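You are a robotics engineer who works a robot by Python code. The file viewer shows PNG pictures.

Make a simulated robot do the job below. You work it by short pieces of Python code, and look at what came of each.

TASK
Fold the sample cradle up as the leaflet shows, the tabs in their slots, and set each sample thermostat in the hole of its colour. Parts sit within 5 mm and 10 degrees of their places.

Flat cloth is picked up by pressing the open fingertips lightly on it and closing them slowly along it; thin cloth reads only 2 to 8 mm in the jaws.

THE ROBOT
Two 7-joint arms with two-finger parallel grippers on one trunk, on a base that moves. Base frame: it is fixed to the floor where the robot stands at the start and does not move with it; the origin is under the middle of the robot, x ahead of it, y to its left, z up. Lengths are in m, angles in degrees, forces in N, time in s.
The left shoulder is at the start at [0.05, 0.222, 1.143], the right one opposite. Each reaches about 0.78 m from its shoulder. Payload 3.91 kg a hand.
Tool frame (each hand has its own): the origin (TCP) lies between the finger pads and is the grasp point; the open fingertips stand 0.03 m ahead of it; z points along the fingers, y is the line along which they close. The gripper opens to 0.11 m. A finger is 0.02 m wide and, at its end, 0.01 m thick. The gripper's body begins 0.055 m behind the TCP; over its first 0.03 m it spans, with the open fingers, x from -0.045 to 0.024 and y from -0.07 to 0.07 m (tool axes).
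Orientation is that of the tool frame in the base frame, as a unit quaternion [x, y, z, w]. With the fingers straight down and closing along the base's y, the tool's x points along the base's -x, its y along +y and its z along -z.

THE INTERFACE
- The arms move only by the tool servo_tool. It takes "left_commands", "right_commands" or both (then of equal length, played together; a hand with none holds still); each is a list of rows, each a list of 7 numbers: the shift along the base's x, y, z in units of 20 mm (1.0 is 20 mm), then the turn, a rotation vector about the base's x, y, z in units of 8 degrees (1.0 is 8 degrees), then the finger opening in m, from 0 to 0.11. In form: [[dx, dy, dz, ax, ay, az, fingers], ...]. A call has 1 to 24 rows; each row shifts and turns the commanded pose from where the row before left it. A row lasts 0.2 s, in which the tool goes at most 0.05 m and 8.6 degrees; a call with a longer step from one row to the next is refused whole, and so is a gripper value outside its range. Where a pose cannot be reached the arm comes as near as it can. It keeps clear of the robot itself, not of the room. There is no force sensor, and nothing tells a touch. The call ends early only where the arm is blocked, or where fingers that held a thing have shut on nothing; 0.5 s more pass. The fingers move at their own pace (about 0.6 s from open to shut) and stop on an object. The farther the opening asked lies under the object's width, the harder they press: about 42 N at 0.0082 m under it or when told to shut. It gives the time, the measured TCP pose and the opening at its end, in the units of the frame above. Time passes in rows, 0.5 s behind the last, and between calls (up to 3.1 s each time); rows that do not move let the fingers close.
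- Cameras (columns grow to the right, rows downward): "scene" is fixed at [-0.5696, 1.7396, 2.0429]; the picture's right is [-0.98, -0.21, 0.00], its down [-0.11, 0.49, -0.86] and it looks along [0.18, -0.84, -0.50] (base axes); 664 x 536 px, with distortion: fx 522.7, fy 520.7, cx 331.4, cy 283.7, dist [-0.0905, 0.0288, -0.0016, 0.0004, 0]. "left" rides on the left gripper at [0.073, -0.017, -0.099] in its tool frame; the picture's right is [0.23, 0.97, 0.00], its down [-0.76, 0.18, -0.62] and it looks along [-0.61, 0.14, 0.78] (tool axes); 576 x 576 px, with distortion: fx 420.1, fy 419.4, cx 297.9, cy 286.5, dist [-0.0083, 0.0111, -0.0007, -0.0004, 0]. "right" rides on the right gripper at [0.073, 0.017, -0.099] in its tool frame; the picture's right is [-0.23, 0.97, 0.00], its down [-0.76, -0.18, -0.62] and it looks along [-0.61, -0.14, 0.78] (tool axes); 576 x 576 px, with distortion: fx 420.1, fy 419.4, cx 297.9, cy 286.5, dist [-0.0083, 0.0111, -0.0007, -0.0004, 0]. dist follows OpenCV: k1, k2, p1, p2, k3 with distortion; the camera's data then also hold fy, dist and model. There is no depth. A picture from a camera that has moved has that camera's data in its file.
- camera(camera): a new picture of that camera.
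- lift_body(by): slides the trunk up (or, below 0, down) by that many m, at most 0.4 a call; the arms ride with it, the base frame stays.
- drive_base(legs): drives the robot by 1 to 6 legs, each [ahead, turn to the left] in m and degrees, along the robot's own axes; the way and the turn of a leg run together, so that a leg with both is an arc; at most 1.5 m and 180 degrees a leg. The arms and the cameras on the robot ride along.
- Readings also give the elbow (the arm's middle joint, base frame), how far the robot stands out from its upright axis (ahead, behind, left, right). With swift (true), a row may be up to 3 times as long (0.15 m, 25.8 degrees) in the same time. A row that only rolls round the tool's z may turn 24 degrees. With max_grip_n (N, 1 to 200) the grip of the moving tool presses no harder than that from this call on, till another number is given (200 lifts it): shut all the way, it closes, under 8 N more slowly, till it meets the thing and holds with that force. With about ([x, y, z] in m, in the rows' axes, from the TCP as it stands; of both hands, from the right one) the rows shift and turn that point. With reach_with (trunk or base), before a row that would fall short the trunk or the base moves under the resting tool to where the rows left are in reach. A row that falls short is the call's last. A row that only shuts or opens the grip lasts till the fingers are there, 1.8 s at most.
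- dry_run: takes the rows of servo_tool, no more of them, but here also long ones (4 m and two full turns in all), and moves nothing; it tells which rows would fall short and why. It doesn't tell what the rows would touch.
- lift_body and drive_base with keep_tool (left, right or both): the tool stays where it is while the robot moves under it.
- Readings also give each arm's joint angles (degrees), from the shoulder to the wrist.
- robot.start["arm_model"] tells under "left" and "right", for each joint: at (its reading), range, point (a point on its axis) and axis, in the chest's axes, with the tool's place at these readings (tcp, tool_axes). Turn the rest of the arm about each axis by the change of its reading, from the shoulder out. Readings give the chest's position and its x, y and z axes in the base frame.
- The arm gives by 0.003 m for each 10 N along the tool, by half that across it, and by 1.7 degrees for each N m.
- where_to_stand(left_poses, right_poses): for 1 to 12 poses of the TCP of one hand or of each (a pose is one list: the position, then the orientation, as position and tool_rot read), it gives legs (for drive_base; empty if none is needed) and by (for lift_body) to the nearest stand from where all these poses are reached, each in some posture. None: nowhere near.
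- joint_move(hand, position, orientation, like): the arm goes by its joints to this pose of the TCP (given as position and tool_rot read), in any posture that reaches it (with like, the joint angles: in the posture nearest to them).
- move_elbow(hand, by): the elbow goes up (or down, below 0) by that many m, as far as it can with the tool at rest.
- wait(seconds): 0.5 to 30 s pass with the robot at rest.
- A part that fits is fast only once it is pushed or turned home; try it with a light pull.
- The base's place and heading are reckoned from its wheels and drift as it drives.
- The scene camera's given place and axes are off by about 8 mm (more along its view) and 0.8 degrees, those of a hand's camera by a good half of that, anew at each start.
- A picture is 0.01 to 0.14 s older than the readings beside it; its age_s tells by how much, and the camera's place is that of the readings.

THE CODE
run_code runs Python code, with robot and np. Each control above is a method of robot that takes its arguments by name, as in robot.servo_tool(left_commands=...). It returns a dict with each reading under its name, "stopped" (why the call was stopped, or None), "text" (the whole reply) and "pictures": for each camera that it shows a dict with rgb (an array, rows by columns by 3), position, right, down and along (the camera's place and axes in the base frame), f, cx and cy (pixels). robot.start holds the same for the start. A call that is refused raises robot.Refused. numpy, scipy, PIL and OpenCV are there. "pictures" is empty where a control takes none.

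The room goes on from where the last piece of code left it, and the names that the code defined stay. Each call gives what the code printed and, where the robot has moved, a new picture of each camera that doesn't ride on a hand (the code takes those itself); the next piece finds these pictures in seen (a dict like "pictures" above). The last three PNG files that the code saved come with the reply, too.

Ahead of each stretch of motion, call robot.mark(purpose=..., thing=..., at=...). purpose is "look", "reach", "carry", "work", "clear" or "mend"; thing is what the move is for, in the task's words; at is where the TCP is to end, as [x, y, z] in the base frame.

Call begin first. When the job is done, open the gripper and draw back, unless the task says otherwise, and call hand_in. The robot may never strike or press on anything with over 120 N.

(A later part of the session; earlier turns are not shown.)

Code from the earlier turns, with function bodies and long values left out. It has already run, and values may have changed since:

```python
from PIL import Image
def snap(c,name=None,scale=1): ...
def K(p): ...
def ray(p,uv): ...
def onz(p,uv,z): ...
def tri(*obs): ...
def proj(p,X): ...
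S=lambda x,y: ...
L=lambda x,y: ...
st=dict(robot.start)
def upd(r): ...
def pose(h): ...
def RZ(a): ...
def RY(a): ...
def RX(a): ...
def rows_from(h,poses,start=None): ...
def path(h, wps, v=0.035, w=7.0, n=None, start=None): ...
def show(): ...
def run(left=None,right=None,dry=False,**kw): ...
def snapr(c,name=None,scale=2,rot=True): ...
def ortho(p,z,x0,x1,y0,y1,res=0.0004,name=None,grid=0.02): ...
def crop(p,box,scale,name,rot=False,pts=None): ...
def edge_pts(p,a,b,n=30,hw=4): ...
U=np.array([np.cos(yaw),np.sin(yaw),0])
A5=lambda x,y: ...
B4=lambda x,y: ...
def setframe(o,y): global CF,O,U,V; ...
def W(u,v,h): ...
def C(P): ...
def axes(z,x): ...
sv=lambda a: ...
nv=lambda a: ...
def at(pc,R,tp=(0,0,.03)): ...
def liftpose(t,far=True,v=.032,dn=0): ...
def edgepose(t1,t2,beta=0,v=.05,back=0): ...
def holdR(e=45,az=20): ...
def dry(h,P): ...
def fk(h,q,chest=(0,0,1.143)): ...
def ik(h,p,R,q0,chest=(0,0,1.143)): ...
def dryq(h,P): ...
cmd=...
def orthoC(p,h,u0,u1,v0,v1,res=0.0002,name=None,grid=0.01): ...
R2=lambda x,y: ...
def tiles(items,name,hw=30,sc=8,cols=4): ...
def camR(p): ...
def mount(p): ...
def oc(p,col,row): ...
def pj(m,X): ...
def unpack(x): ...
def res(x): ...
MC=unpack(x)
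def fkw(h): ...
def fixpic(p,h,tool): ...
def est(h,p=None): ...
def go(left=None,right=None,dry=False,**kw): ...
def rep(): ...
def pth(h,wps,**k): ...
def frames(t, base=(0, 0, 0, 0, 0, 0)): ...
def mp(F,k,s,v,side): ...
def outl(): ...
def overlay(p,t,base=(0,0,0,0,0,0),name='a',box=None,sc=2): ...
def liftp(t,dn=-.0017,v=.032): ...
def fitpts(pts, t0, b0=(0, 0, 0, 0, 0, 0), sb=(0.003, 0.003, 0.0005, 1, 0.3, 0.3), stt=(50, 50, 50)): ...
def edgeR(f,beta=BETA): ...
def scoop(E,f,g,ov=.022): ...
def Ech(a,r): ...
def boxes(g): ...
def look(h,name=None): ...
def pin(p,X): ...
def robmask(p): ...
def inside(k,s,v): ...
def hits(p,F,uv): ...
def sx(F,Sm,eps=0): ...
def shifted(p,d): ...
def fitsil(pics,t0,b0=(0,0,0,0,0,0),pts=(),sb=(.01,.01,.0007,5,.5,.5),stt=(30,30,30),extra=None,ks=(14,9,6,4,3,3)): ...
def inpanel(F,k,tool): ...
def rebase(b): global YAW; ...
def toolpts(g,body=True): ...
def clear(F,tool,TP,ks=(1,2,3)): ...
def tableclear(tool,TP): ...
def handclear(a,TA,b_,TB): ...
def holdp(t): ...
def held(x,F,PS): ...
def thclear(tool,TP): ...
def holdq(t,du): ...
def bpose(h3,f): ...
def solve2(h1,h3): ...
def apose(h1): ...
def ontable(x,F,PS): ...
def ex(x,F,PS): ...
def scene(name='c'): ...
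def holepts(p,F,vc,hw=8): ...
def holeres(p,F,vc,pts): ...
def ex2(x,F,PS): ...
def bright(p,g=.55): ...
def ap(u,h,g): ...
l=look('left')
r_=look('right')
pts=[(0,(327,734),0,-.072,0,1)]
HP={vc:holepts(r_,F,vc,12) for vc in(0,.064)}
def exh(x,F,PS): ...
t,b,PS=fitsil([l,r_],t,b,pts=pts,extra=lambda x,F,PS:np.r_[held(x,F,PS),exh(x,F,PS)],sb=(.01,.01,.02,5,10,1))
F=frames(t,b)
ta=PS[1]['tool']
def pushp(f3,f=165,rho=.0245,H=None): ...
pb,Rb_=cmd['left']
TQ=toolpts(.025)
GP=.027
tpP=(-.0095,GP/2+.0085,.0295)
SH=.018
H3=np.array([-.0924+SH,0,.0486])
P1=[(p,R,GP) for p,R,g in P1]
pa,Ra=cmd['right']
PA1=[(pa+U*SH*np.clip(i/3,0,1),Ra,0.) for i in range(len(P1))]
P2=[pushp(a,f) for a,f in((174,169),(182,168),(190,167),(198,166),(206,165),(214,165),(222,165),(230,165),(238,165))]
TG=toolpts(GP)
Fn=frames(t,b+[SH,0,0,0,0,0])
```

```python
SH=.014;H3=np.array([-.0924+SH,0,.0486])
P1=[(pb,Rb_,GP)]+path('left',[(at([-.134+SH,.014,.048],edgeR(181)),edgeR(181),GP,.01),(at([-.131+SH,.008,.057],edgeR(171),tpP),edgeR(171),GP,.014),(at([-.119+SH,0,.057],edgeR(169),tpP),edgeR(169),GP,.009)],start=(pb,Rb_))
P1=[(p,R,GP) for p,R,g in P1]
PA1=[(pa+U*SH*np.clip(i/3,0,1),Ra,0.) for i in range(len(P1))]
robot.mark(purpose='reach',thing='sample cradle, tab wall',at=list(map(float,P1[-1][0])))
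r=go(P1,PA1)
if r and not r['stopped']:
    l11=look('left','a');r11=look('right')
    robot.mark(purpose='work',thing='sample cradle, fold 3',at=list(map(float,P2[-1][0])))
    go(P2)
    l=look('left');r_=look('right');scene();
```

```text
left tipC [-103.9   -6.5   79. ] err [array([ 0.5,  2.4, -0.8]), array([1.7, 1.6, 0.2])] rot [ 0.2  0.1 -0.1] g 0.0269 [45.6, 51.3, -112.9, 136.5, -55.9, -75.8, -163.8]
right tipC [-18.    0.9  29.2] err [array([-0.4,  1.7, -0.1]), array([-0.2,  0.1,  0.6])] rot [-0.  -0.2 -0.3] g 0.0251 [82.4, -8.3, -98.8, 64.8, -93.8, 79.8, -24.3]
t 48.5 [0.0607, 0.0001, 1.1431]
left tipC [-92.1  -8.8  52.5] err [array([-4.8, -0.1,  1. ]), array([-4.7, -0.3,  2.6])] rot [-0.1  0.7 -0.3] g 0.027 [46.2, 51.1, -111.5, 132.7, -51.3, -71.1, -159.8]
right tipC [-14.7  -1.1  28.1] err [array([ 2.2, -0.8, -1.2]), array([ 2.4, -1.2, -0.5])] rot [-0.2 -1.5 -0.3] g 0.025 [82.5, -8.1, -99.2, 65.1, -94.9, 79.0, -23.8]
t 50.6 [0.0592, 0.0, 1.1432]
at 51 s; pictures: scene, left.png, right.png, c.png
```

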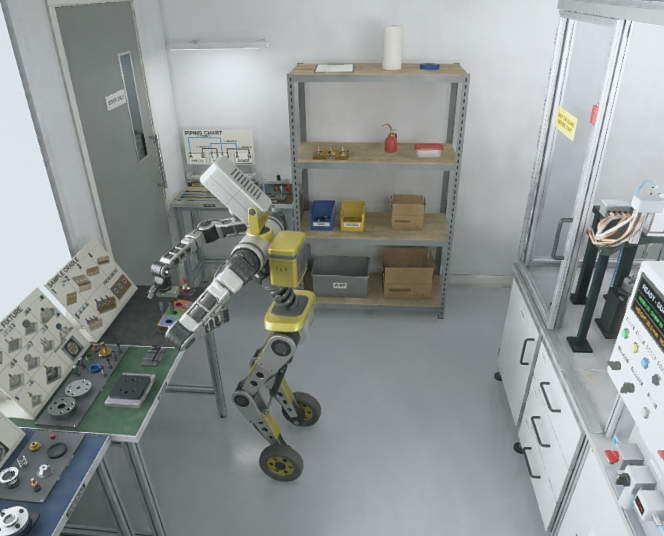

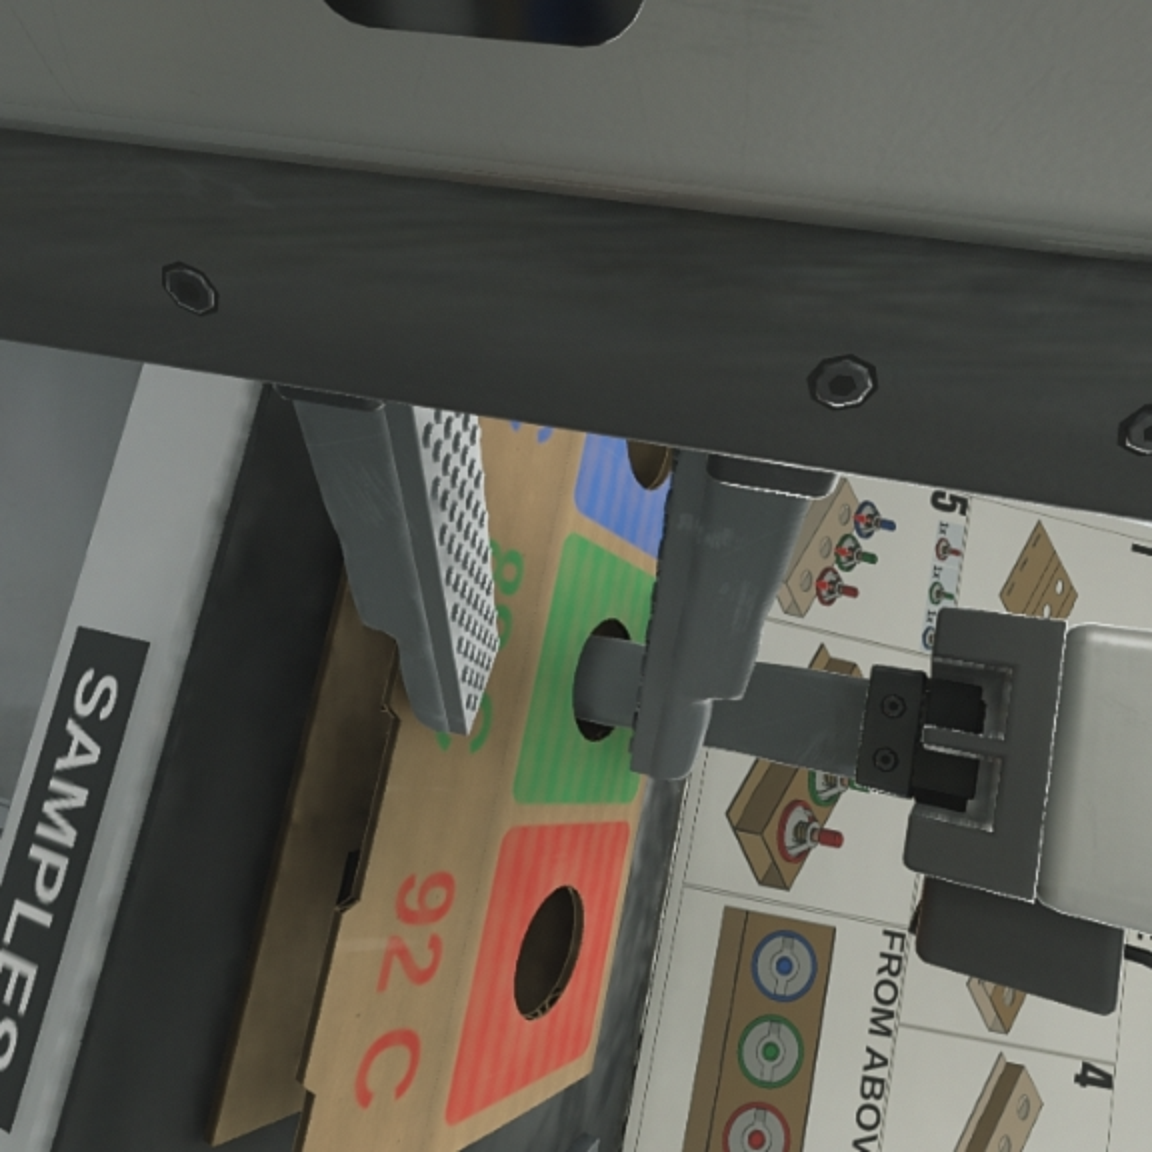

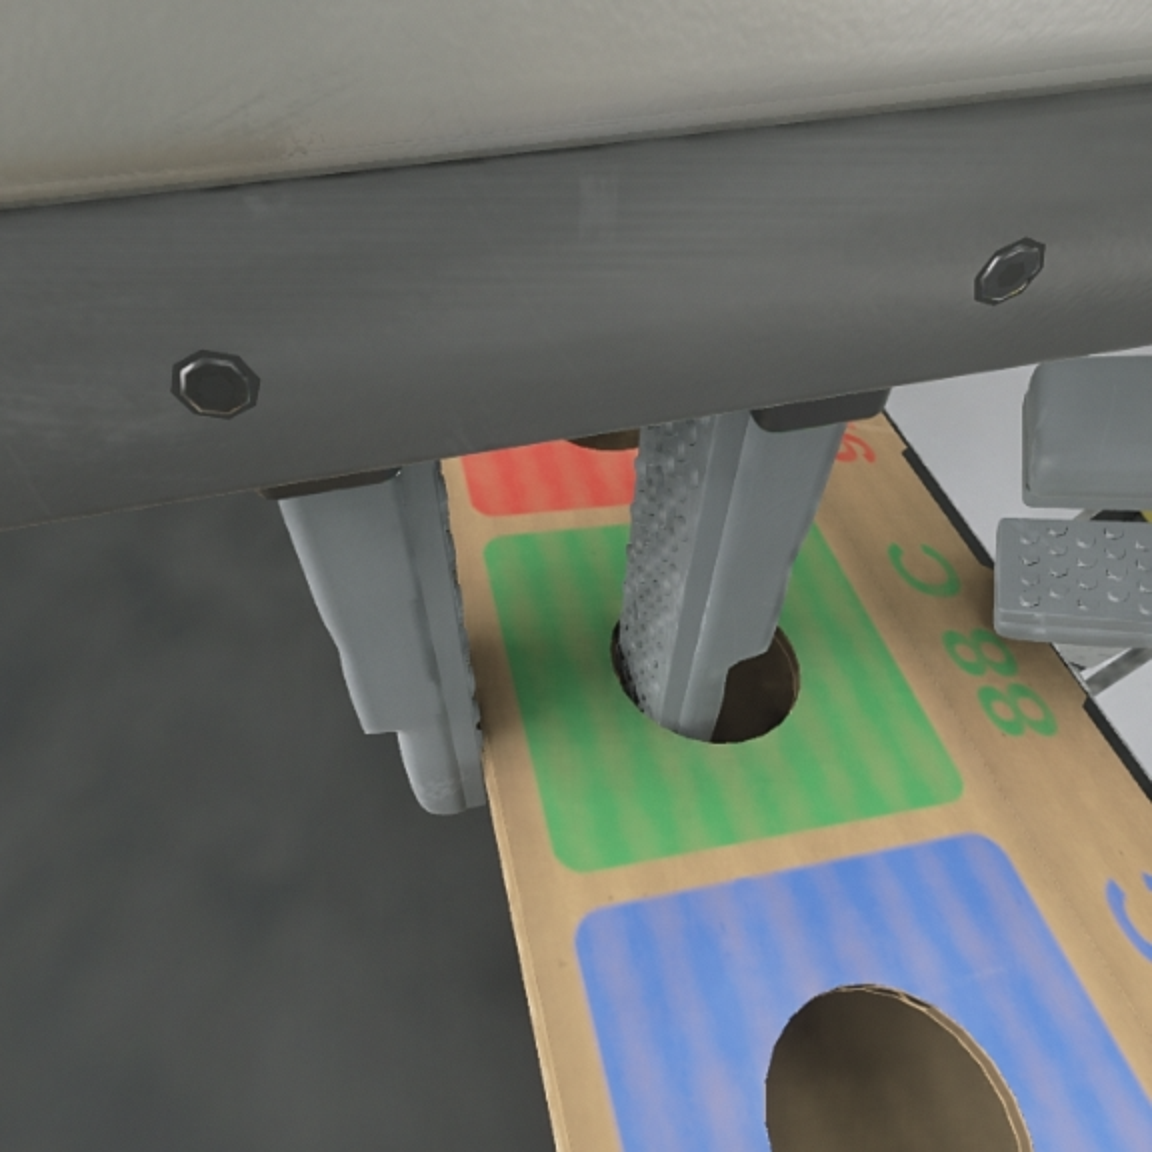

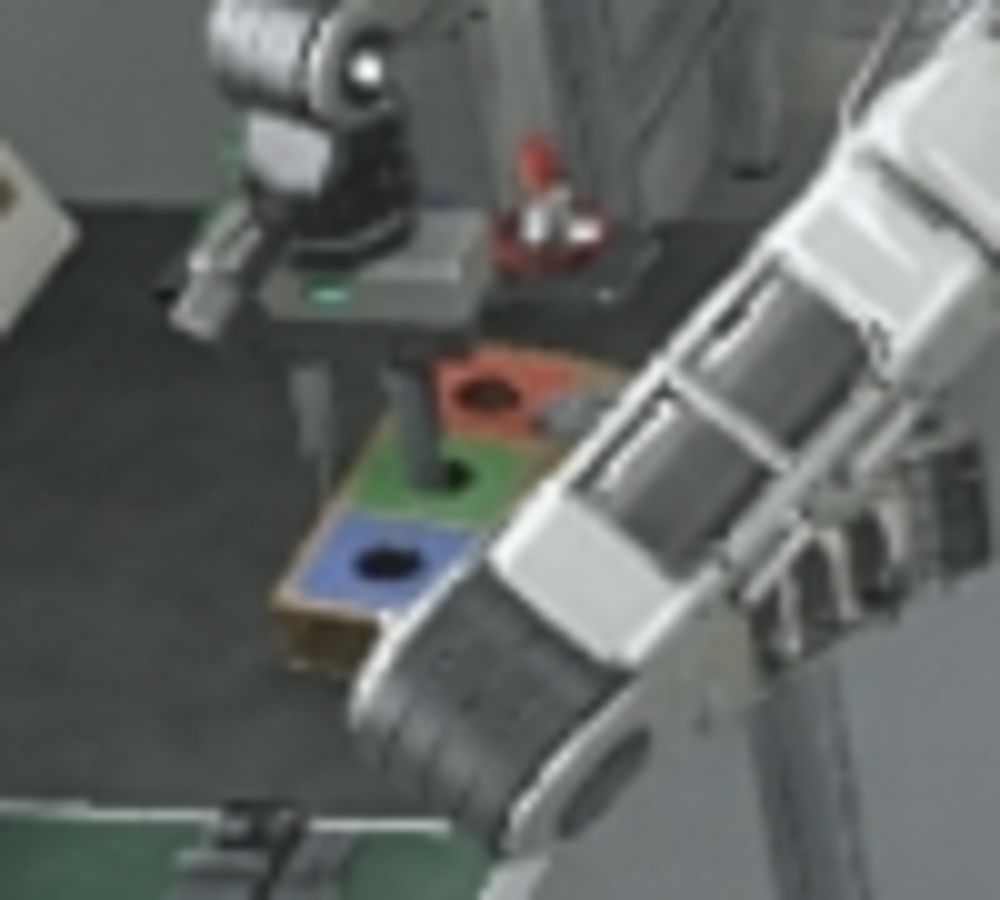

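```python
pts=[(0,(214,1143),0,-.092,-.1,1),(0,(549,953),2,.036,-.064,-1),(0,(590,1070),2,0,-.1,-1),(0,(357,900),3,.0282,-.048,-1),(0,(316,1094),3,.0282,-.08,-1)]
t,b=fitpts([([l,r_][p[0]],*p[1:]) for p in pts]+[(r_,(706,668),2,.036,0,-1)],(83,97,14),(-.003,0,.014,0,8.5,0),sb=(.002,.01,.003,5,3,1),stt=(3,10,10))
F=frames(t,b);HP={vc:holepts(r_,F,vc,12) for vc in(0,.064)}
t,b,PS=fitsil([l,r_],t,b,pts=pts,extra=exh,sb=(.01,.01,.02,5,10,1),ks=(5,4,3,3))
F=frames(t,b);print([f[0] for f in F],C(mp(F,0,-.092,0,-1)),'phi',np.cumsum(t)+b[4])
overlay(bright(PS[0]),t,b,'a',(140,500,700,1152),4);overlay(PS[1],t,b,'b',(300,400,1152,1152),3)
def ptin(F,k,tool,q):
    o,s,n,v=F[k];d=C(tool[0]+tool[1].apply(q))-o;return (np.array([d@s,d@v,d@n])*1e3).round(1)
print(ptin(F,3,PS[0]['tool'],tpP),st['left_elbow'])
Image.fromarray(l11['rgb'][::-1,::-1]).resize((1152,1152),Image.BICUBIC).save('c.png')
t12,b12,PS12=t,b,PS
```

```text
t [84.9 93.8 11.2] base [-1.6 -2.2 10.6] [-0.54  8.62 -1.54] res [ 0.2 -0.3  0.5  2.5 -0.3  0.1  0.   0.6  0.1 -0.5  0.4  1.7]
t [83.  96.3 12.7] +- [0.5 0.7 1.3] base [-2.5 -1.9 12.5] [-0.54  8.31 -0.28] cam [-0.3  0.2 -0.1  0.3 -0.2  0. ] n [89, 35] med 0.31
[array([-0.0027, -0.0019,  0.014 ]), array([-0.0027, -0.0019,  0.014 ]), array([-0.0034, -0.0018,  0.044 ]), array([-0.0748, -0.0011,  0.0345])] [-0.0935 -0.0011 -0.0008] phi [ 91.3281 187.6069 200.2612]
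[19.8  0.8 -2.7] [0.2502, 0.4436, 0.9986]
at 51 s; pictures: a.png, b.png, c.png
```

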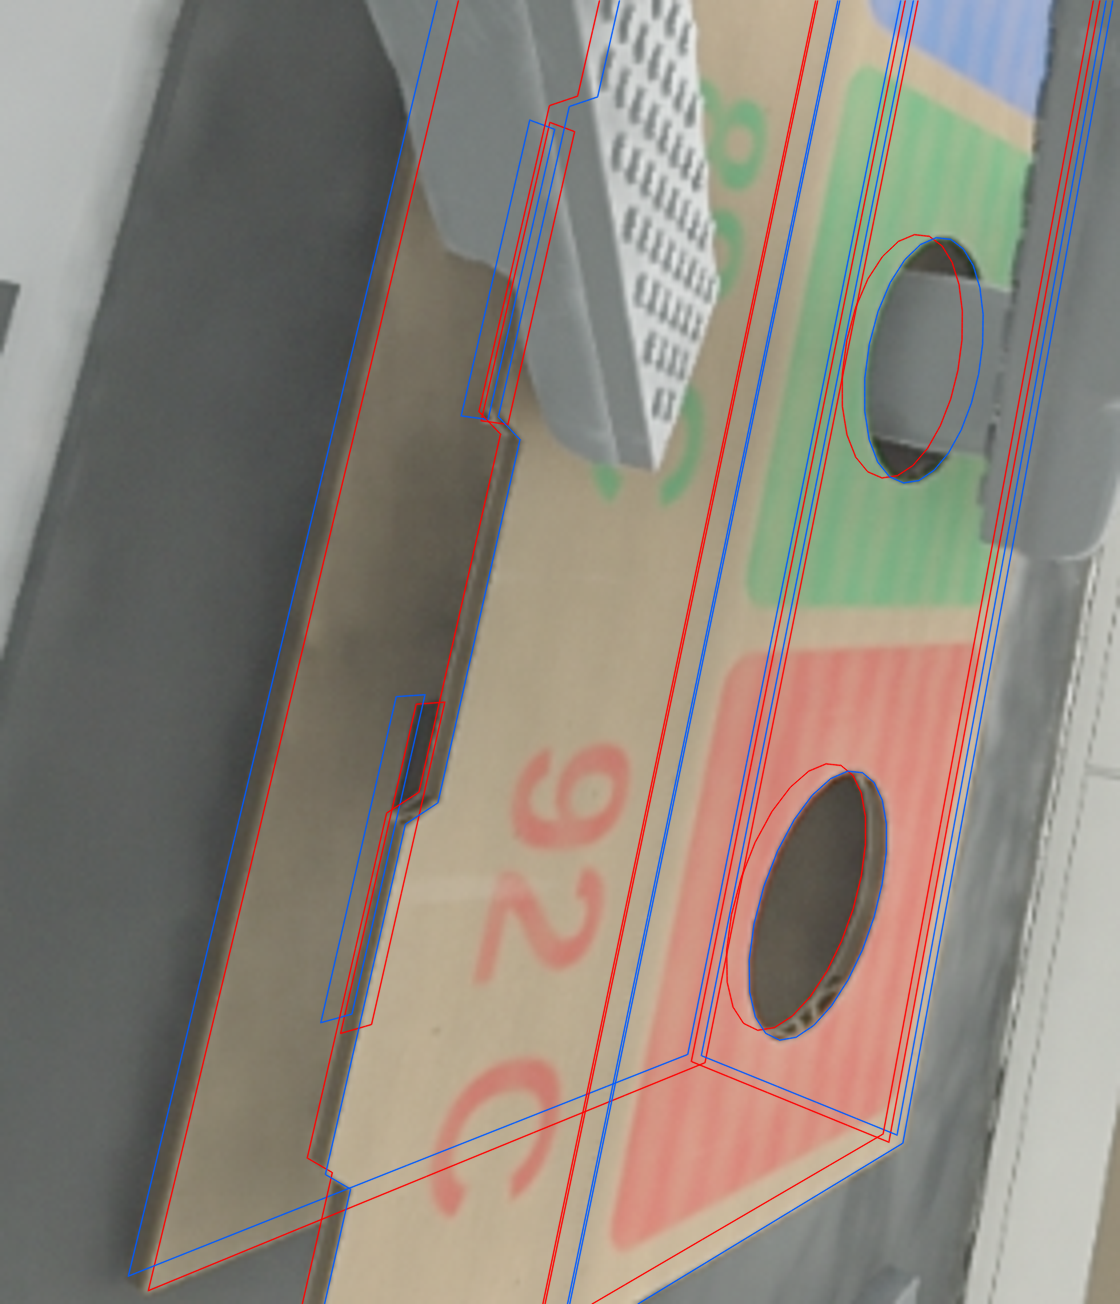

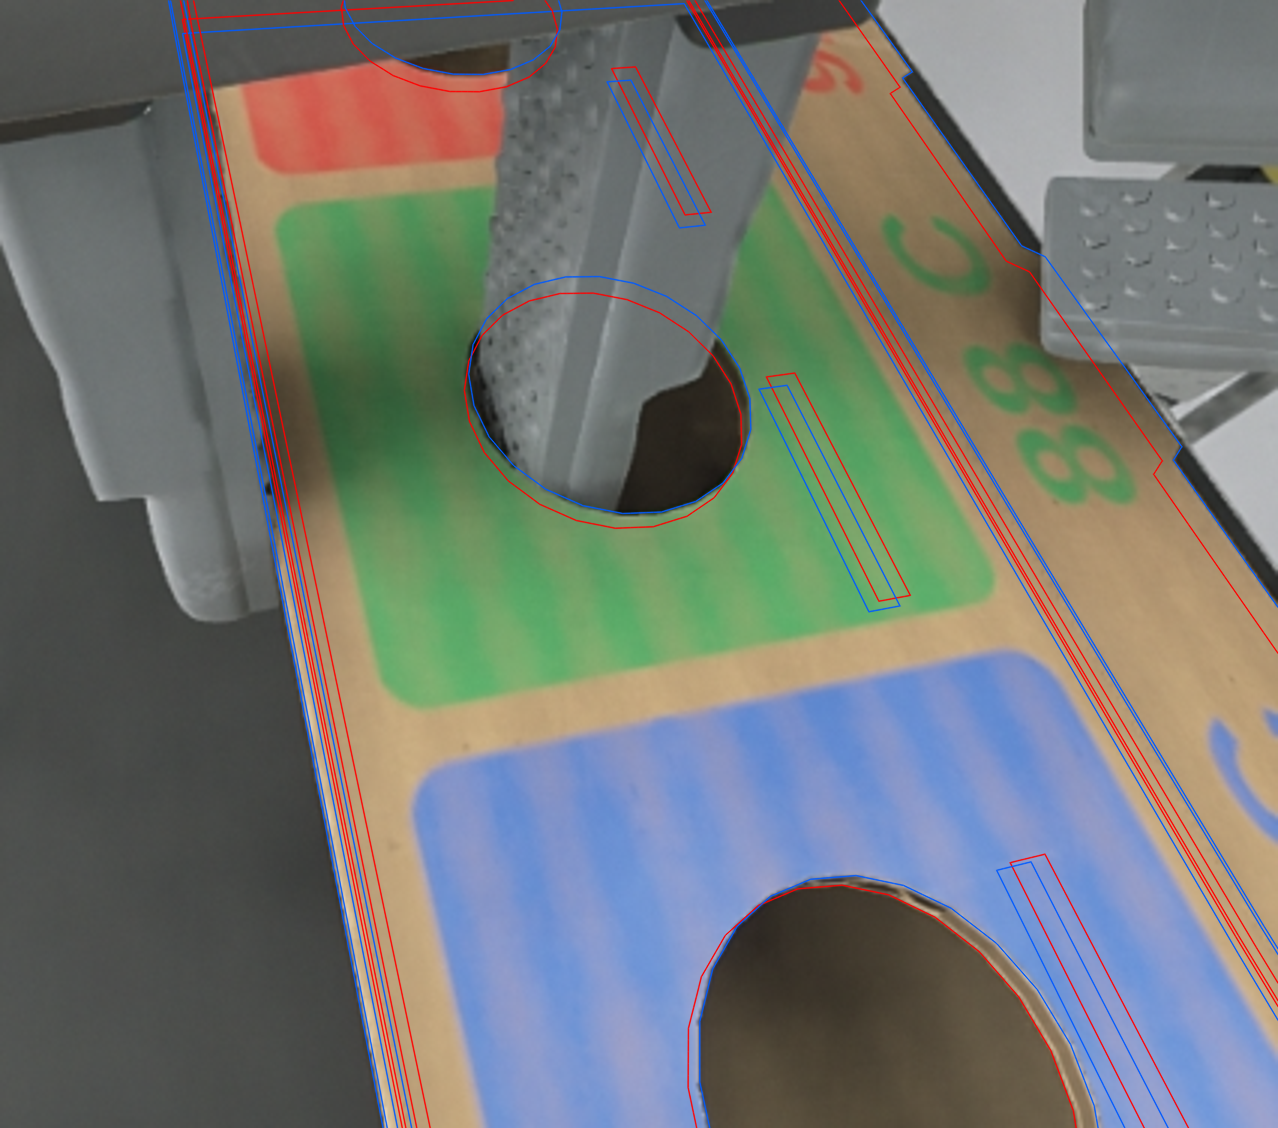

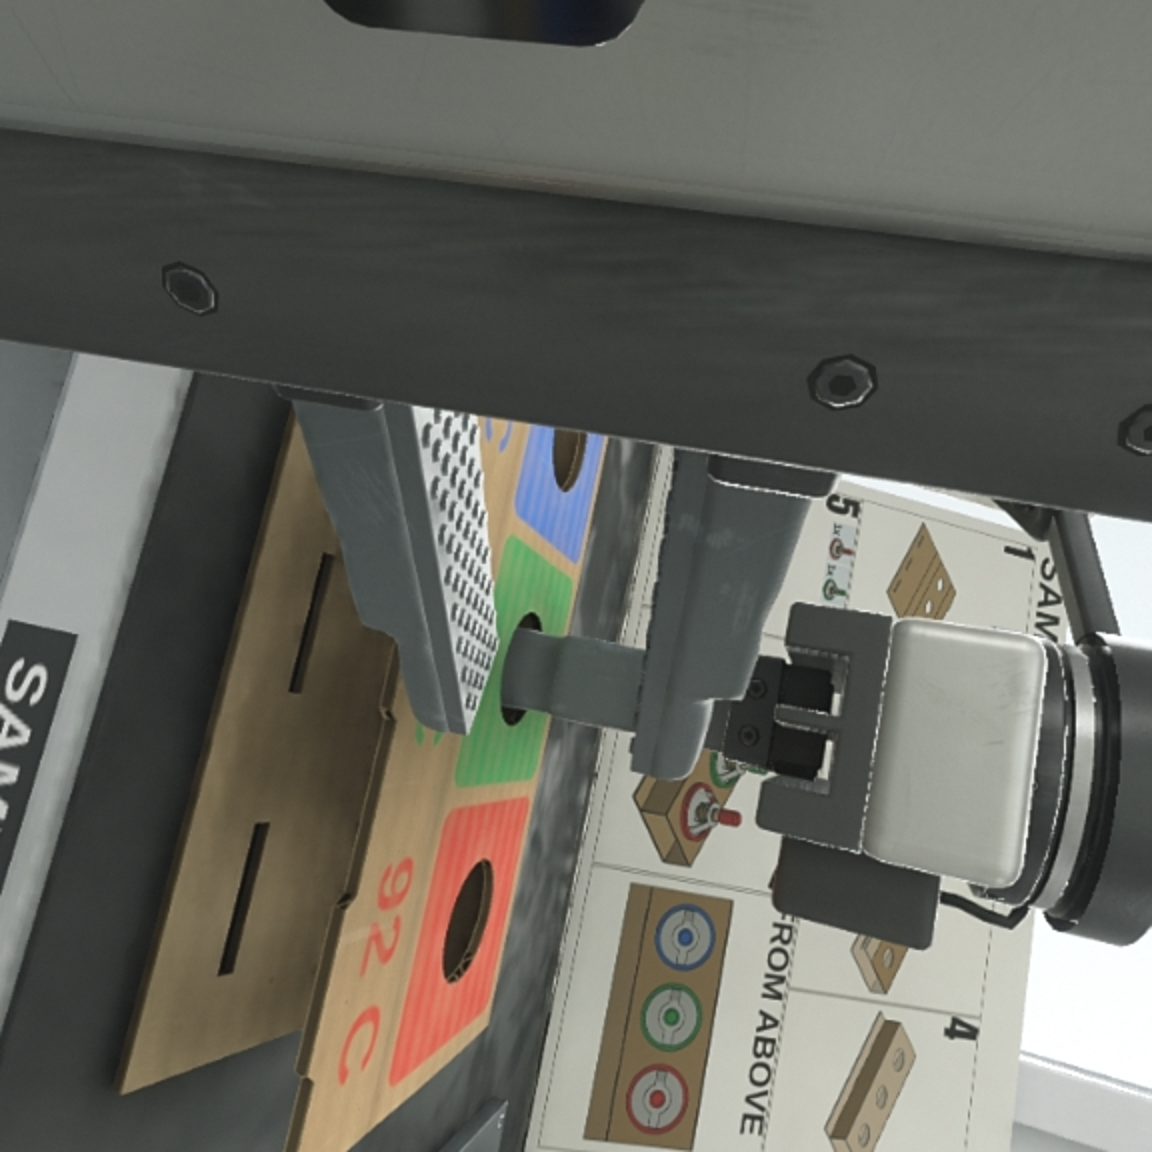

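```python
tpE=(-.0095,0,.03)
def ep(u,h,f=172,g=0.,v=0.): R=edgeR(f);return at([u,v,h],R,tpE),R,g
cmd['left']=(cmd['left'][0]+CF.apply([.001,.001,0]),cmd['left'][1])
pb,Rb_=cmd['left']
print(C(pb+Rb_.apply(tpE)))
P1=[(pb+CF.apply([-.007,0,.006]),Rb_,GP),(pb+CF.apply([-.018,0,.009]),Rb_,GP),ep(-.115,.048,169,.014),ep(-.115,.037,172),ep(-.114,.033,172)]
robot.mark(purpose='mend',thing='sample cradle, tab wall',at=list(map(float,P1[-1][0])))
go(P1)
l=look('left');r_=look('right')
F=frames((82,96,3),np.array([-.0063,0,.0135,0,8.4,0]));HP={vc:holepts(r_,F,vc,12) for vc in(0,.064)}
t,b,PS=fitsil([l,r_],(82,96,3),(-.0063,0,.0135,0,8.4,0),extra=exh,sb=(.01,.01,.02,5,10,1))
F=frames(t,b);print([f[0] for f in F],C(mp(F,0,-.092,0,-1)),'phi',np.cumsum(t)+b[4],'E',C(mp(F,3,.0311,0,0)),'B',C(PS[0]['tool'][0]+PS[0]['tool'][1].apply(tpE)))
overlay(bright(PS[0]),t,b,'left',(140,400,800,1152),3);overlay(PS[1],t,b,'right',(300,400,1152,1152),3)
```

```text
[-0.0815  0.0008  0.0498]
left tipC [-119.8  -10.3   35.7] err [array([-1. , -2.5,  2.2]), array([-1.3, -1.7,  2.3])] rot [0.1 0.4 0.1] g 0.0001 [40.0, 46.6, -115.7, 126.7, -65.2, -78.4, -158.8]
right tipC [-18.9   0.1  28.9] err [array([-1.1,  0.2, -0.6]), array([-1.4,  0.2,  0.5])] rot [-0.2 -0.2 -0.2] g 0.0245 [82.4, -8.4, -98.9, 64.7, -93.9, 79.8, -24.4]
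t 52.1 [0.0592, 0.0, 1.1434]
t [81.9 97.3  2.3] +- [0.6 0.6 1.3] base [-7.3 -0.2 13.8] [-0.42  7.77  0.06] cam [-0.2 -0.2 -0.5  0.2  0.2  0.5] n [109, 38] med 0.21
[array([-0.0075, -0.0002,  0.0153]), array([-0.0075, -0.0002,  0.0153]), array([-0.0073, -0.0003,  0.0453]), array([-0.0788,  0.0003,  0.0366])] [-0.0985  0.0004  0.0014] phi [ 89.6566 186.9235 189.2236] E [-0.1095  0.0005  0.0316] B [-0.1154 -0.0017  0.0348]
at 52 s; pictures: scene, left.png, right.png
```

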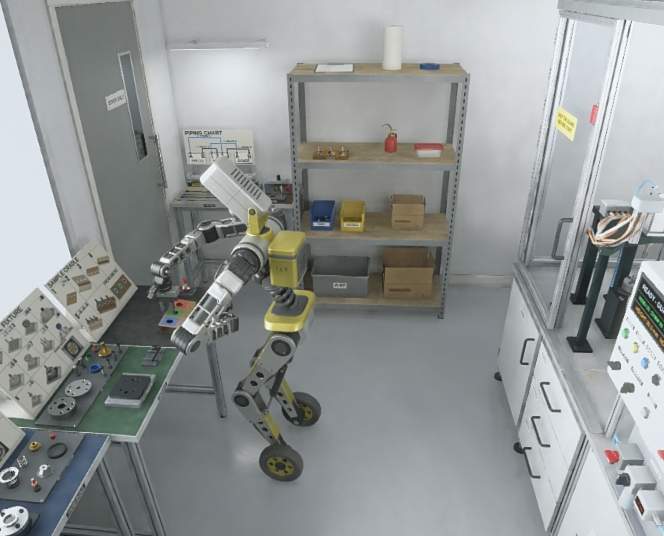

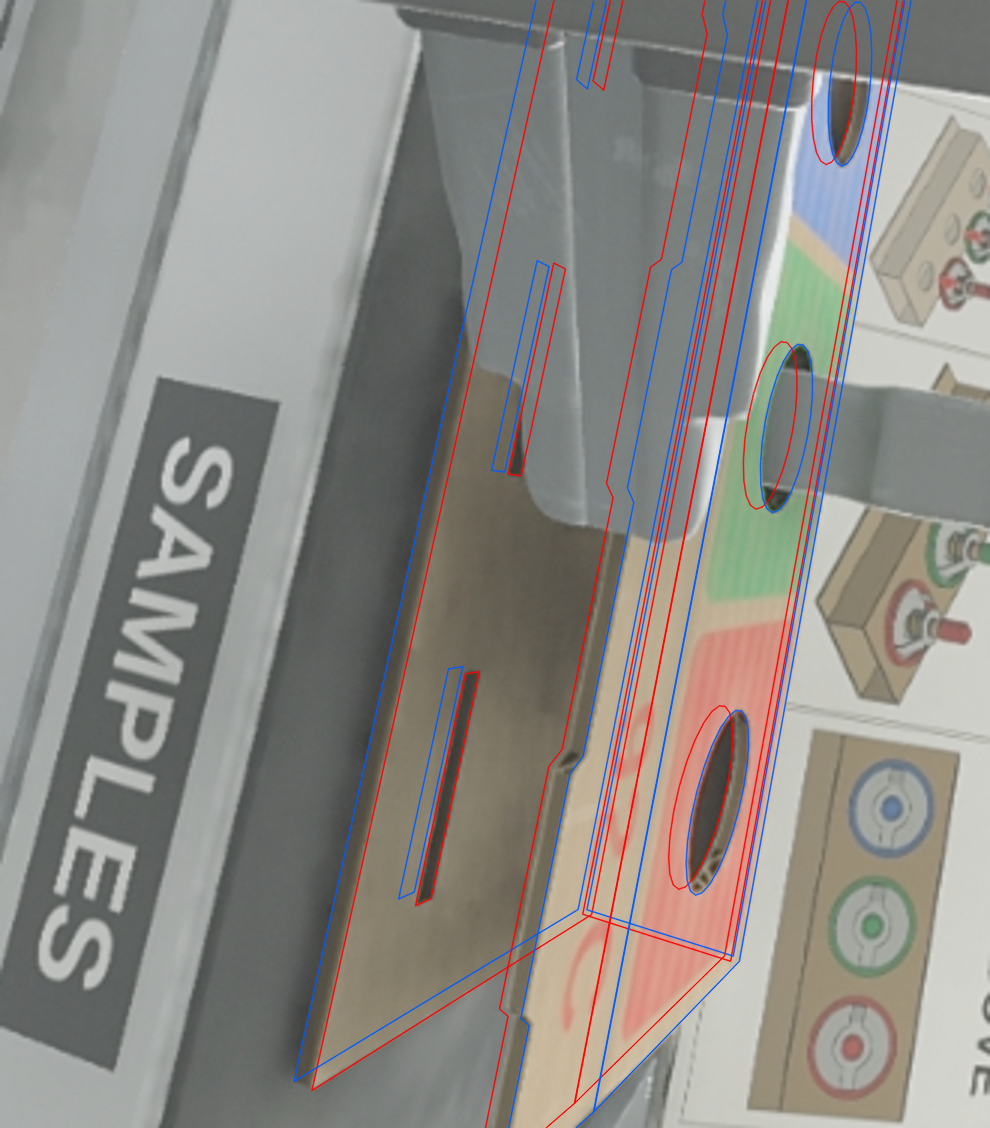

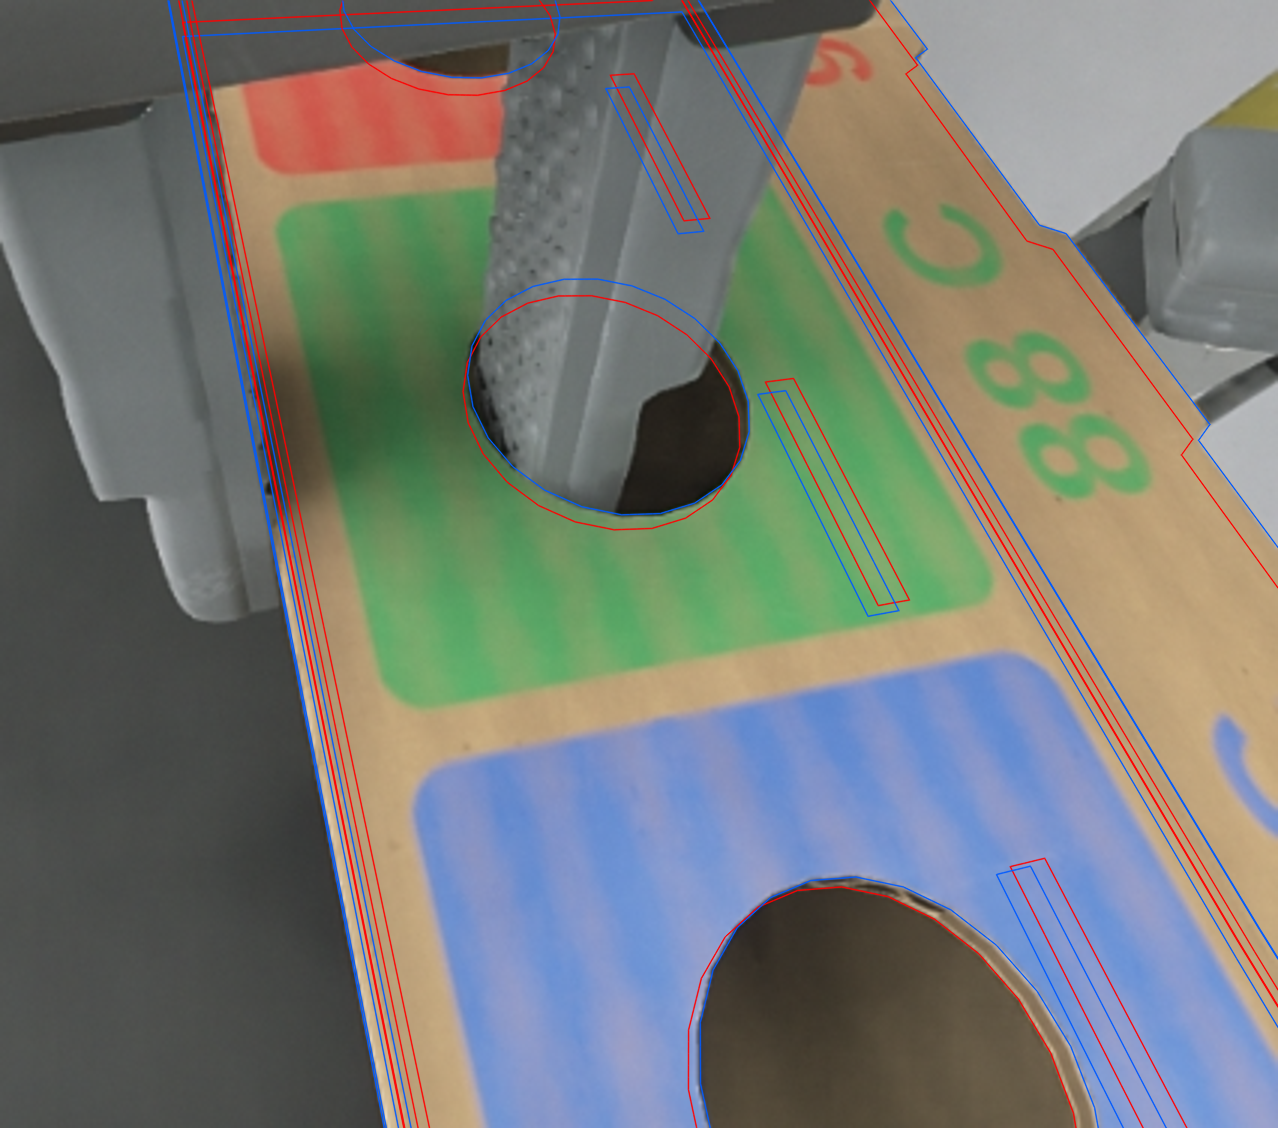

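```python
cmd['left']=(PS[0]['tool'][0],cmd['left'][1]);cmd['right']=(PS[1]['tool'][0],cmd['right'][1])
P2=[ep(*q) for q in[(-.111,.0338),(-.1065,.0325),(-.1025,.029),(-.0985,.0255),(-.0945,.023),(-.091,.0215),(-.0875,.0205),(-.085,.02)]]
robot.mark(purpose='work',thing='sample cradle, fold 3',at=list(map(float,P2[-1][0])))
go(P2)
def measure(t0,b0,pts=(),holes=(0,.064),ks=(20,14,9,6,4,3,3),new=True,sb=(.01,.01,.02,5,10,1)):
    global l,r_,t,b,PS,F,HP
    if new: l=look('left');r_=look('right')
    t,b=np.array(t0,float),np.array(b0,float)
    for kk in (ks,(4,3)):
        F=frames(t,b);HP={vc:holepts(r_,F,vc,16) for vc in holes}
        t,b,PS=fitsil([l,r_],t,b,pts=pts,extra=exh if holes else None,sb=sb,ks=kk)
    F=frames(t,b);print([f[0] for f in F[1:]],'near',C(mp(F,0,-.092,0,-1)),'phi',np.cumsum(t)+b[4],'E',C(mp(F,3,.0311,0,0)),'slot',C(mp(F,0,-.072,0,1)),'B',C(PS[0]['tool'][0]+PS[0]['tool'][1].apply(tpE)))
    overlay(bright(PS[0]),t,b,'left',(140,400,800,1152),3);overlay(PS[1],t,b,'right',(300,400,1152,1152),3)
    Image.fromarray(bright(l,.7)['rgb'][::-1,::-1][200:576,70:400]).resize((990,1128),Image.BICUBIC).save('c.png')
measure((82,90,55),(-.005,0,.0135,0,8,0))
```

```text
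left tipC [-99.4  -8.2  15.5] err [array([-9.7,  0.9, -5.1]), array([-9. , -0.1, -3.6])] rot [ 0.1  1.7 -0.8] g 0.0001 [41.5, 47.0, -114.6, 122.1, -63.7, -73.5, -154.0]
right tipC [-8.8 -2.  32.6] err [array([ 9.3, -2.3,  3. ]), array([ 8.6, -2.4,  3.3])] rot [-0.  -2.2 -0.8] g 0.0245 [82.9, -8.1, -98.9, 64.6, -95.1, 79.0, -23.9]
t 54.1 [0.0592, 0.0, 1.1434]
t [95.9 83.9 54. ] +- [ 1.5  1.2 29.9] base [ 3.1  1.3 18.2] [-1.    9.82  0.24] cam [-0.2 -0.3  0.   0.1  0.3 -0. ] n [52, 42] med 0.23
t [95.9 84.1 53.7] +- [ 1.2  1.1 29.9] base [ 3.   1.3 18.2] [-1.09  9.75  0.27] cam [-0.1 -0.2  0.   0.1  0.2 -0. ] n [55, 42] med 0.16
[array([0.0027, 0.0013, 0.0197]), array([-0.0054,  0.0013,  0.0486]), array([-0.0763,  0.0027,  0.0365])] near [-0.0877  0.003   0.0026] phi [105.6307 189.6843 243.3794] E [-0.0902  0.0031  0.0087] slot [-0.0685  0.0027  0.009 ] B [-0.0946 -0.0005  0.015 ]
at 54 s; pictures: scene, left.png, right.png, c.png
```

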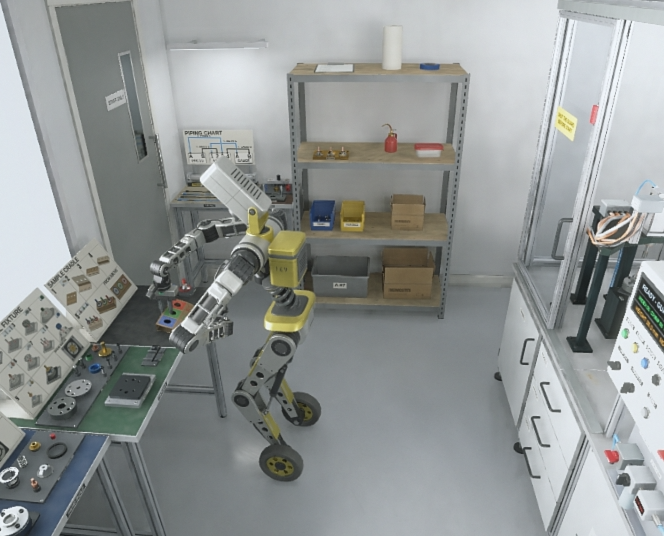

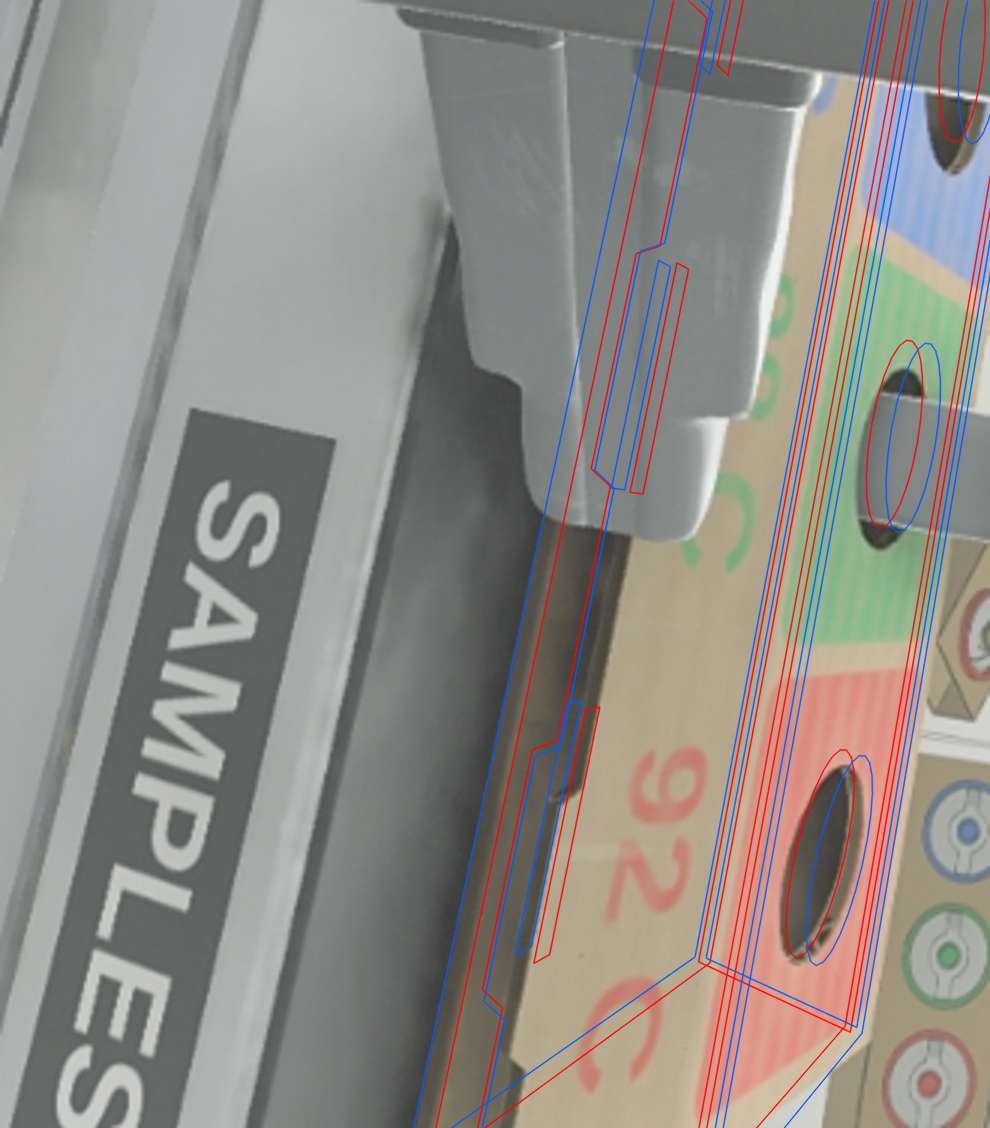

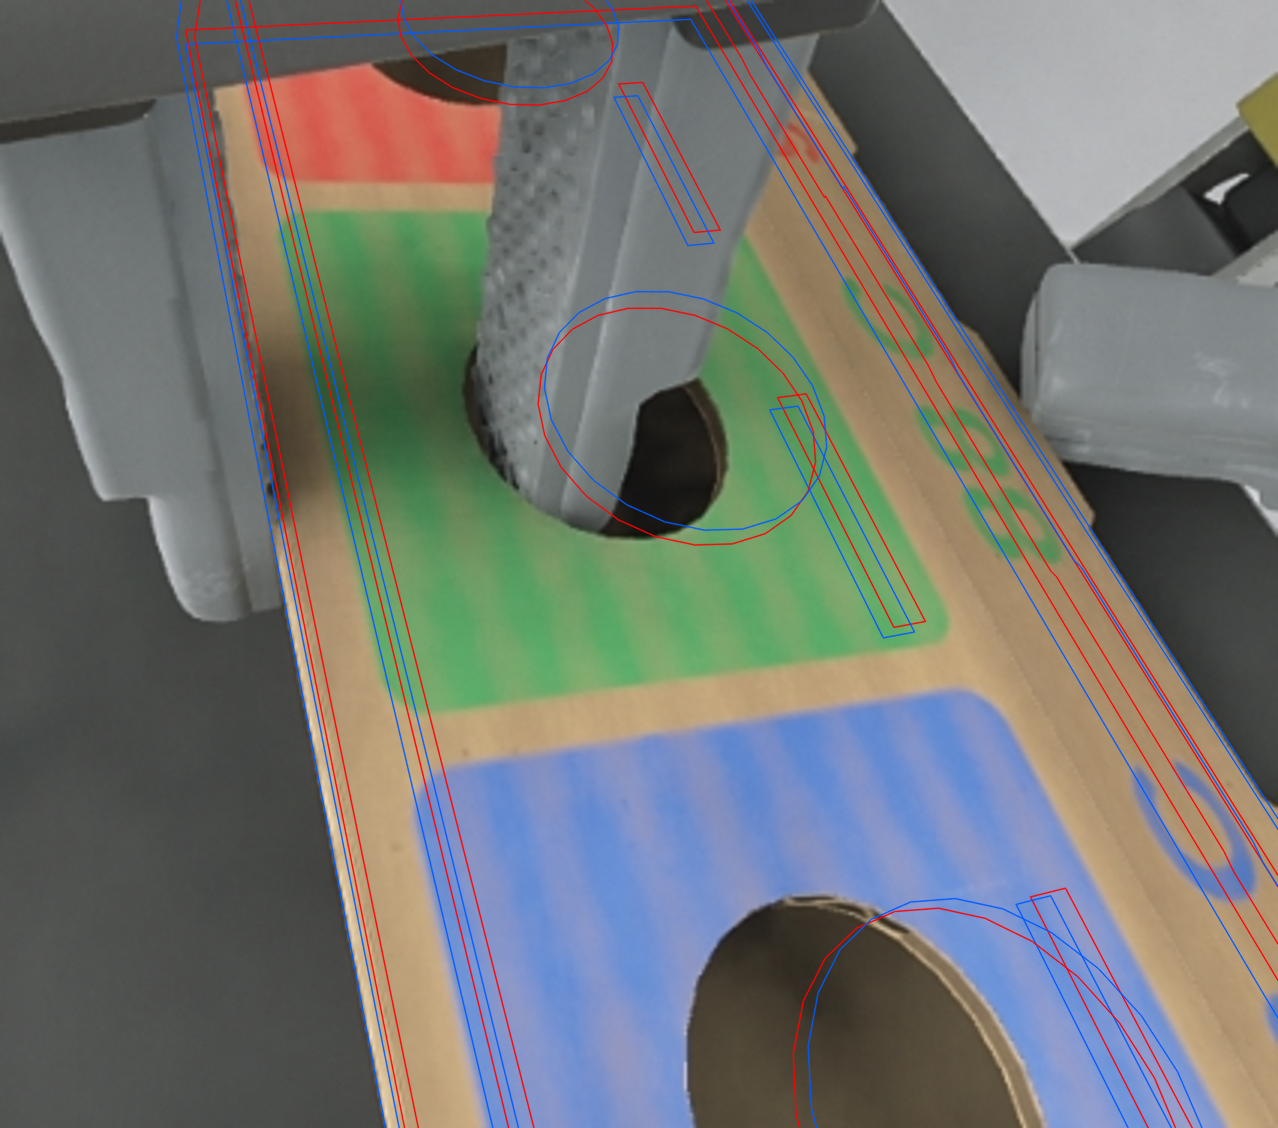

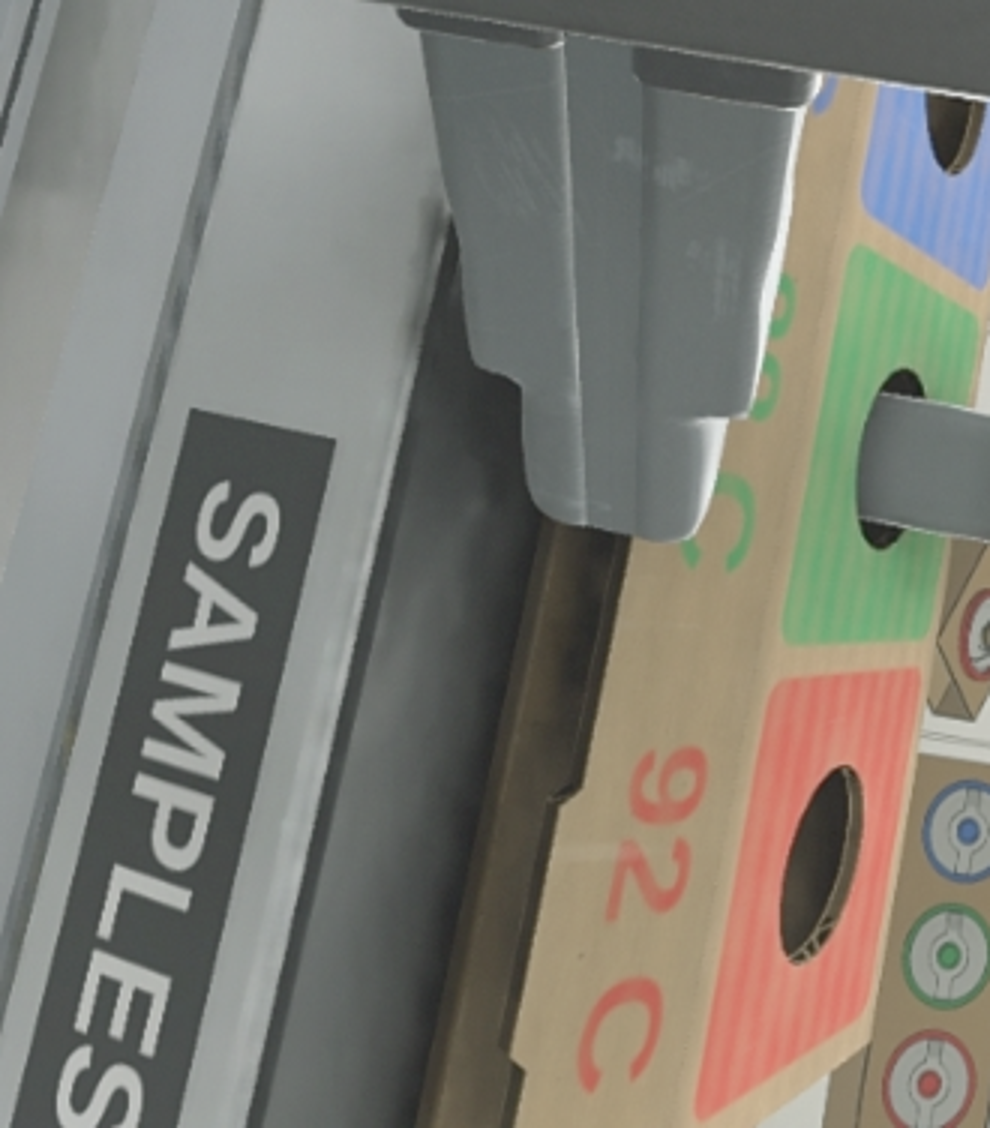

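```python
cl=lambda x,y:(140+x*2/3,400+y*2/3);cr=lambda x,y:(300+x*2/3,400+y*2/3)
pts=[(0,cl(821,865),2,.036,-.064,-1),(0,cl(868,1040),2,0,-.1,-1),(0,cl(581,790),3,.0282,-.048,-1),(0,cl(525,1072),3,.0282,-.08,-1)]
t,b=fitpts([([l,r_][p[0]],*p[1:]) for p in pts]+[(r_,cr(596,420),2,.036,0,-1)],(82,105,20),(.003,-.002,.017,-1,10,0),sb=(.002,.01,.003,5,2,1),stt=(2,10,10))
measure(t,b,pts,ks=(5,4,3),new=False)
```

```text
t [ 81.9 104.1  14.7] base [ 3.2 -2.5 16.4] [-1.18  9.87 -0.77] res [ 0.   1.3  0.2 -0.2  0.5  0.4 -0.4 -0.4  0.1  0.9]
t [ 83.5 102.6  15.5] +- [0.6 0.7 1.3] base [ 3.9 -2.3 17. ] [-1.04  9.6  -0.04] cam [-0.1  0.1 -0.3  0.1 -0.1  0.3] n [49, 44] med 0.19
t [ 83.4 102.9  15.3] +- [0.6 0.7 1.3] base [ 3.8 -2.3 17.2] [-1.06  9.67  0.02] cam [-0.1  0.1 -0.3  0.1 -0.1  0.3] n [50, 44] med 0.17
[array([ 0.0036, -0.0023,  0.0187]), array([ 0.002 , -0.0023,  0.0486]), array([-0.0672, -0.001 ,  0.0289])] near [-0.0868 -0.0006  0.0017] phi [ 93.0588 195.9265 211.2418] E [-0.0938 -0.0005  0.0127] slot [-0.0676 -0.001   0.008 ] B [-0.0945 -0.0001  0.0147]
at 54 s; pictures: left.png, right.png, c.png
```

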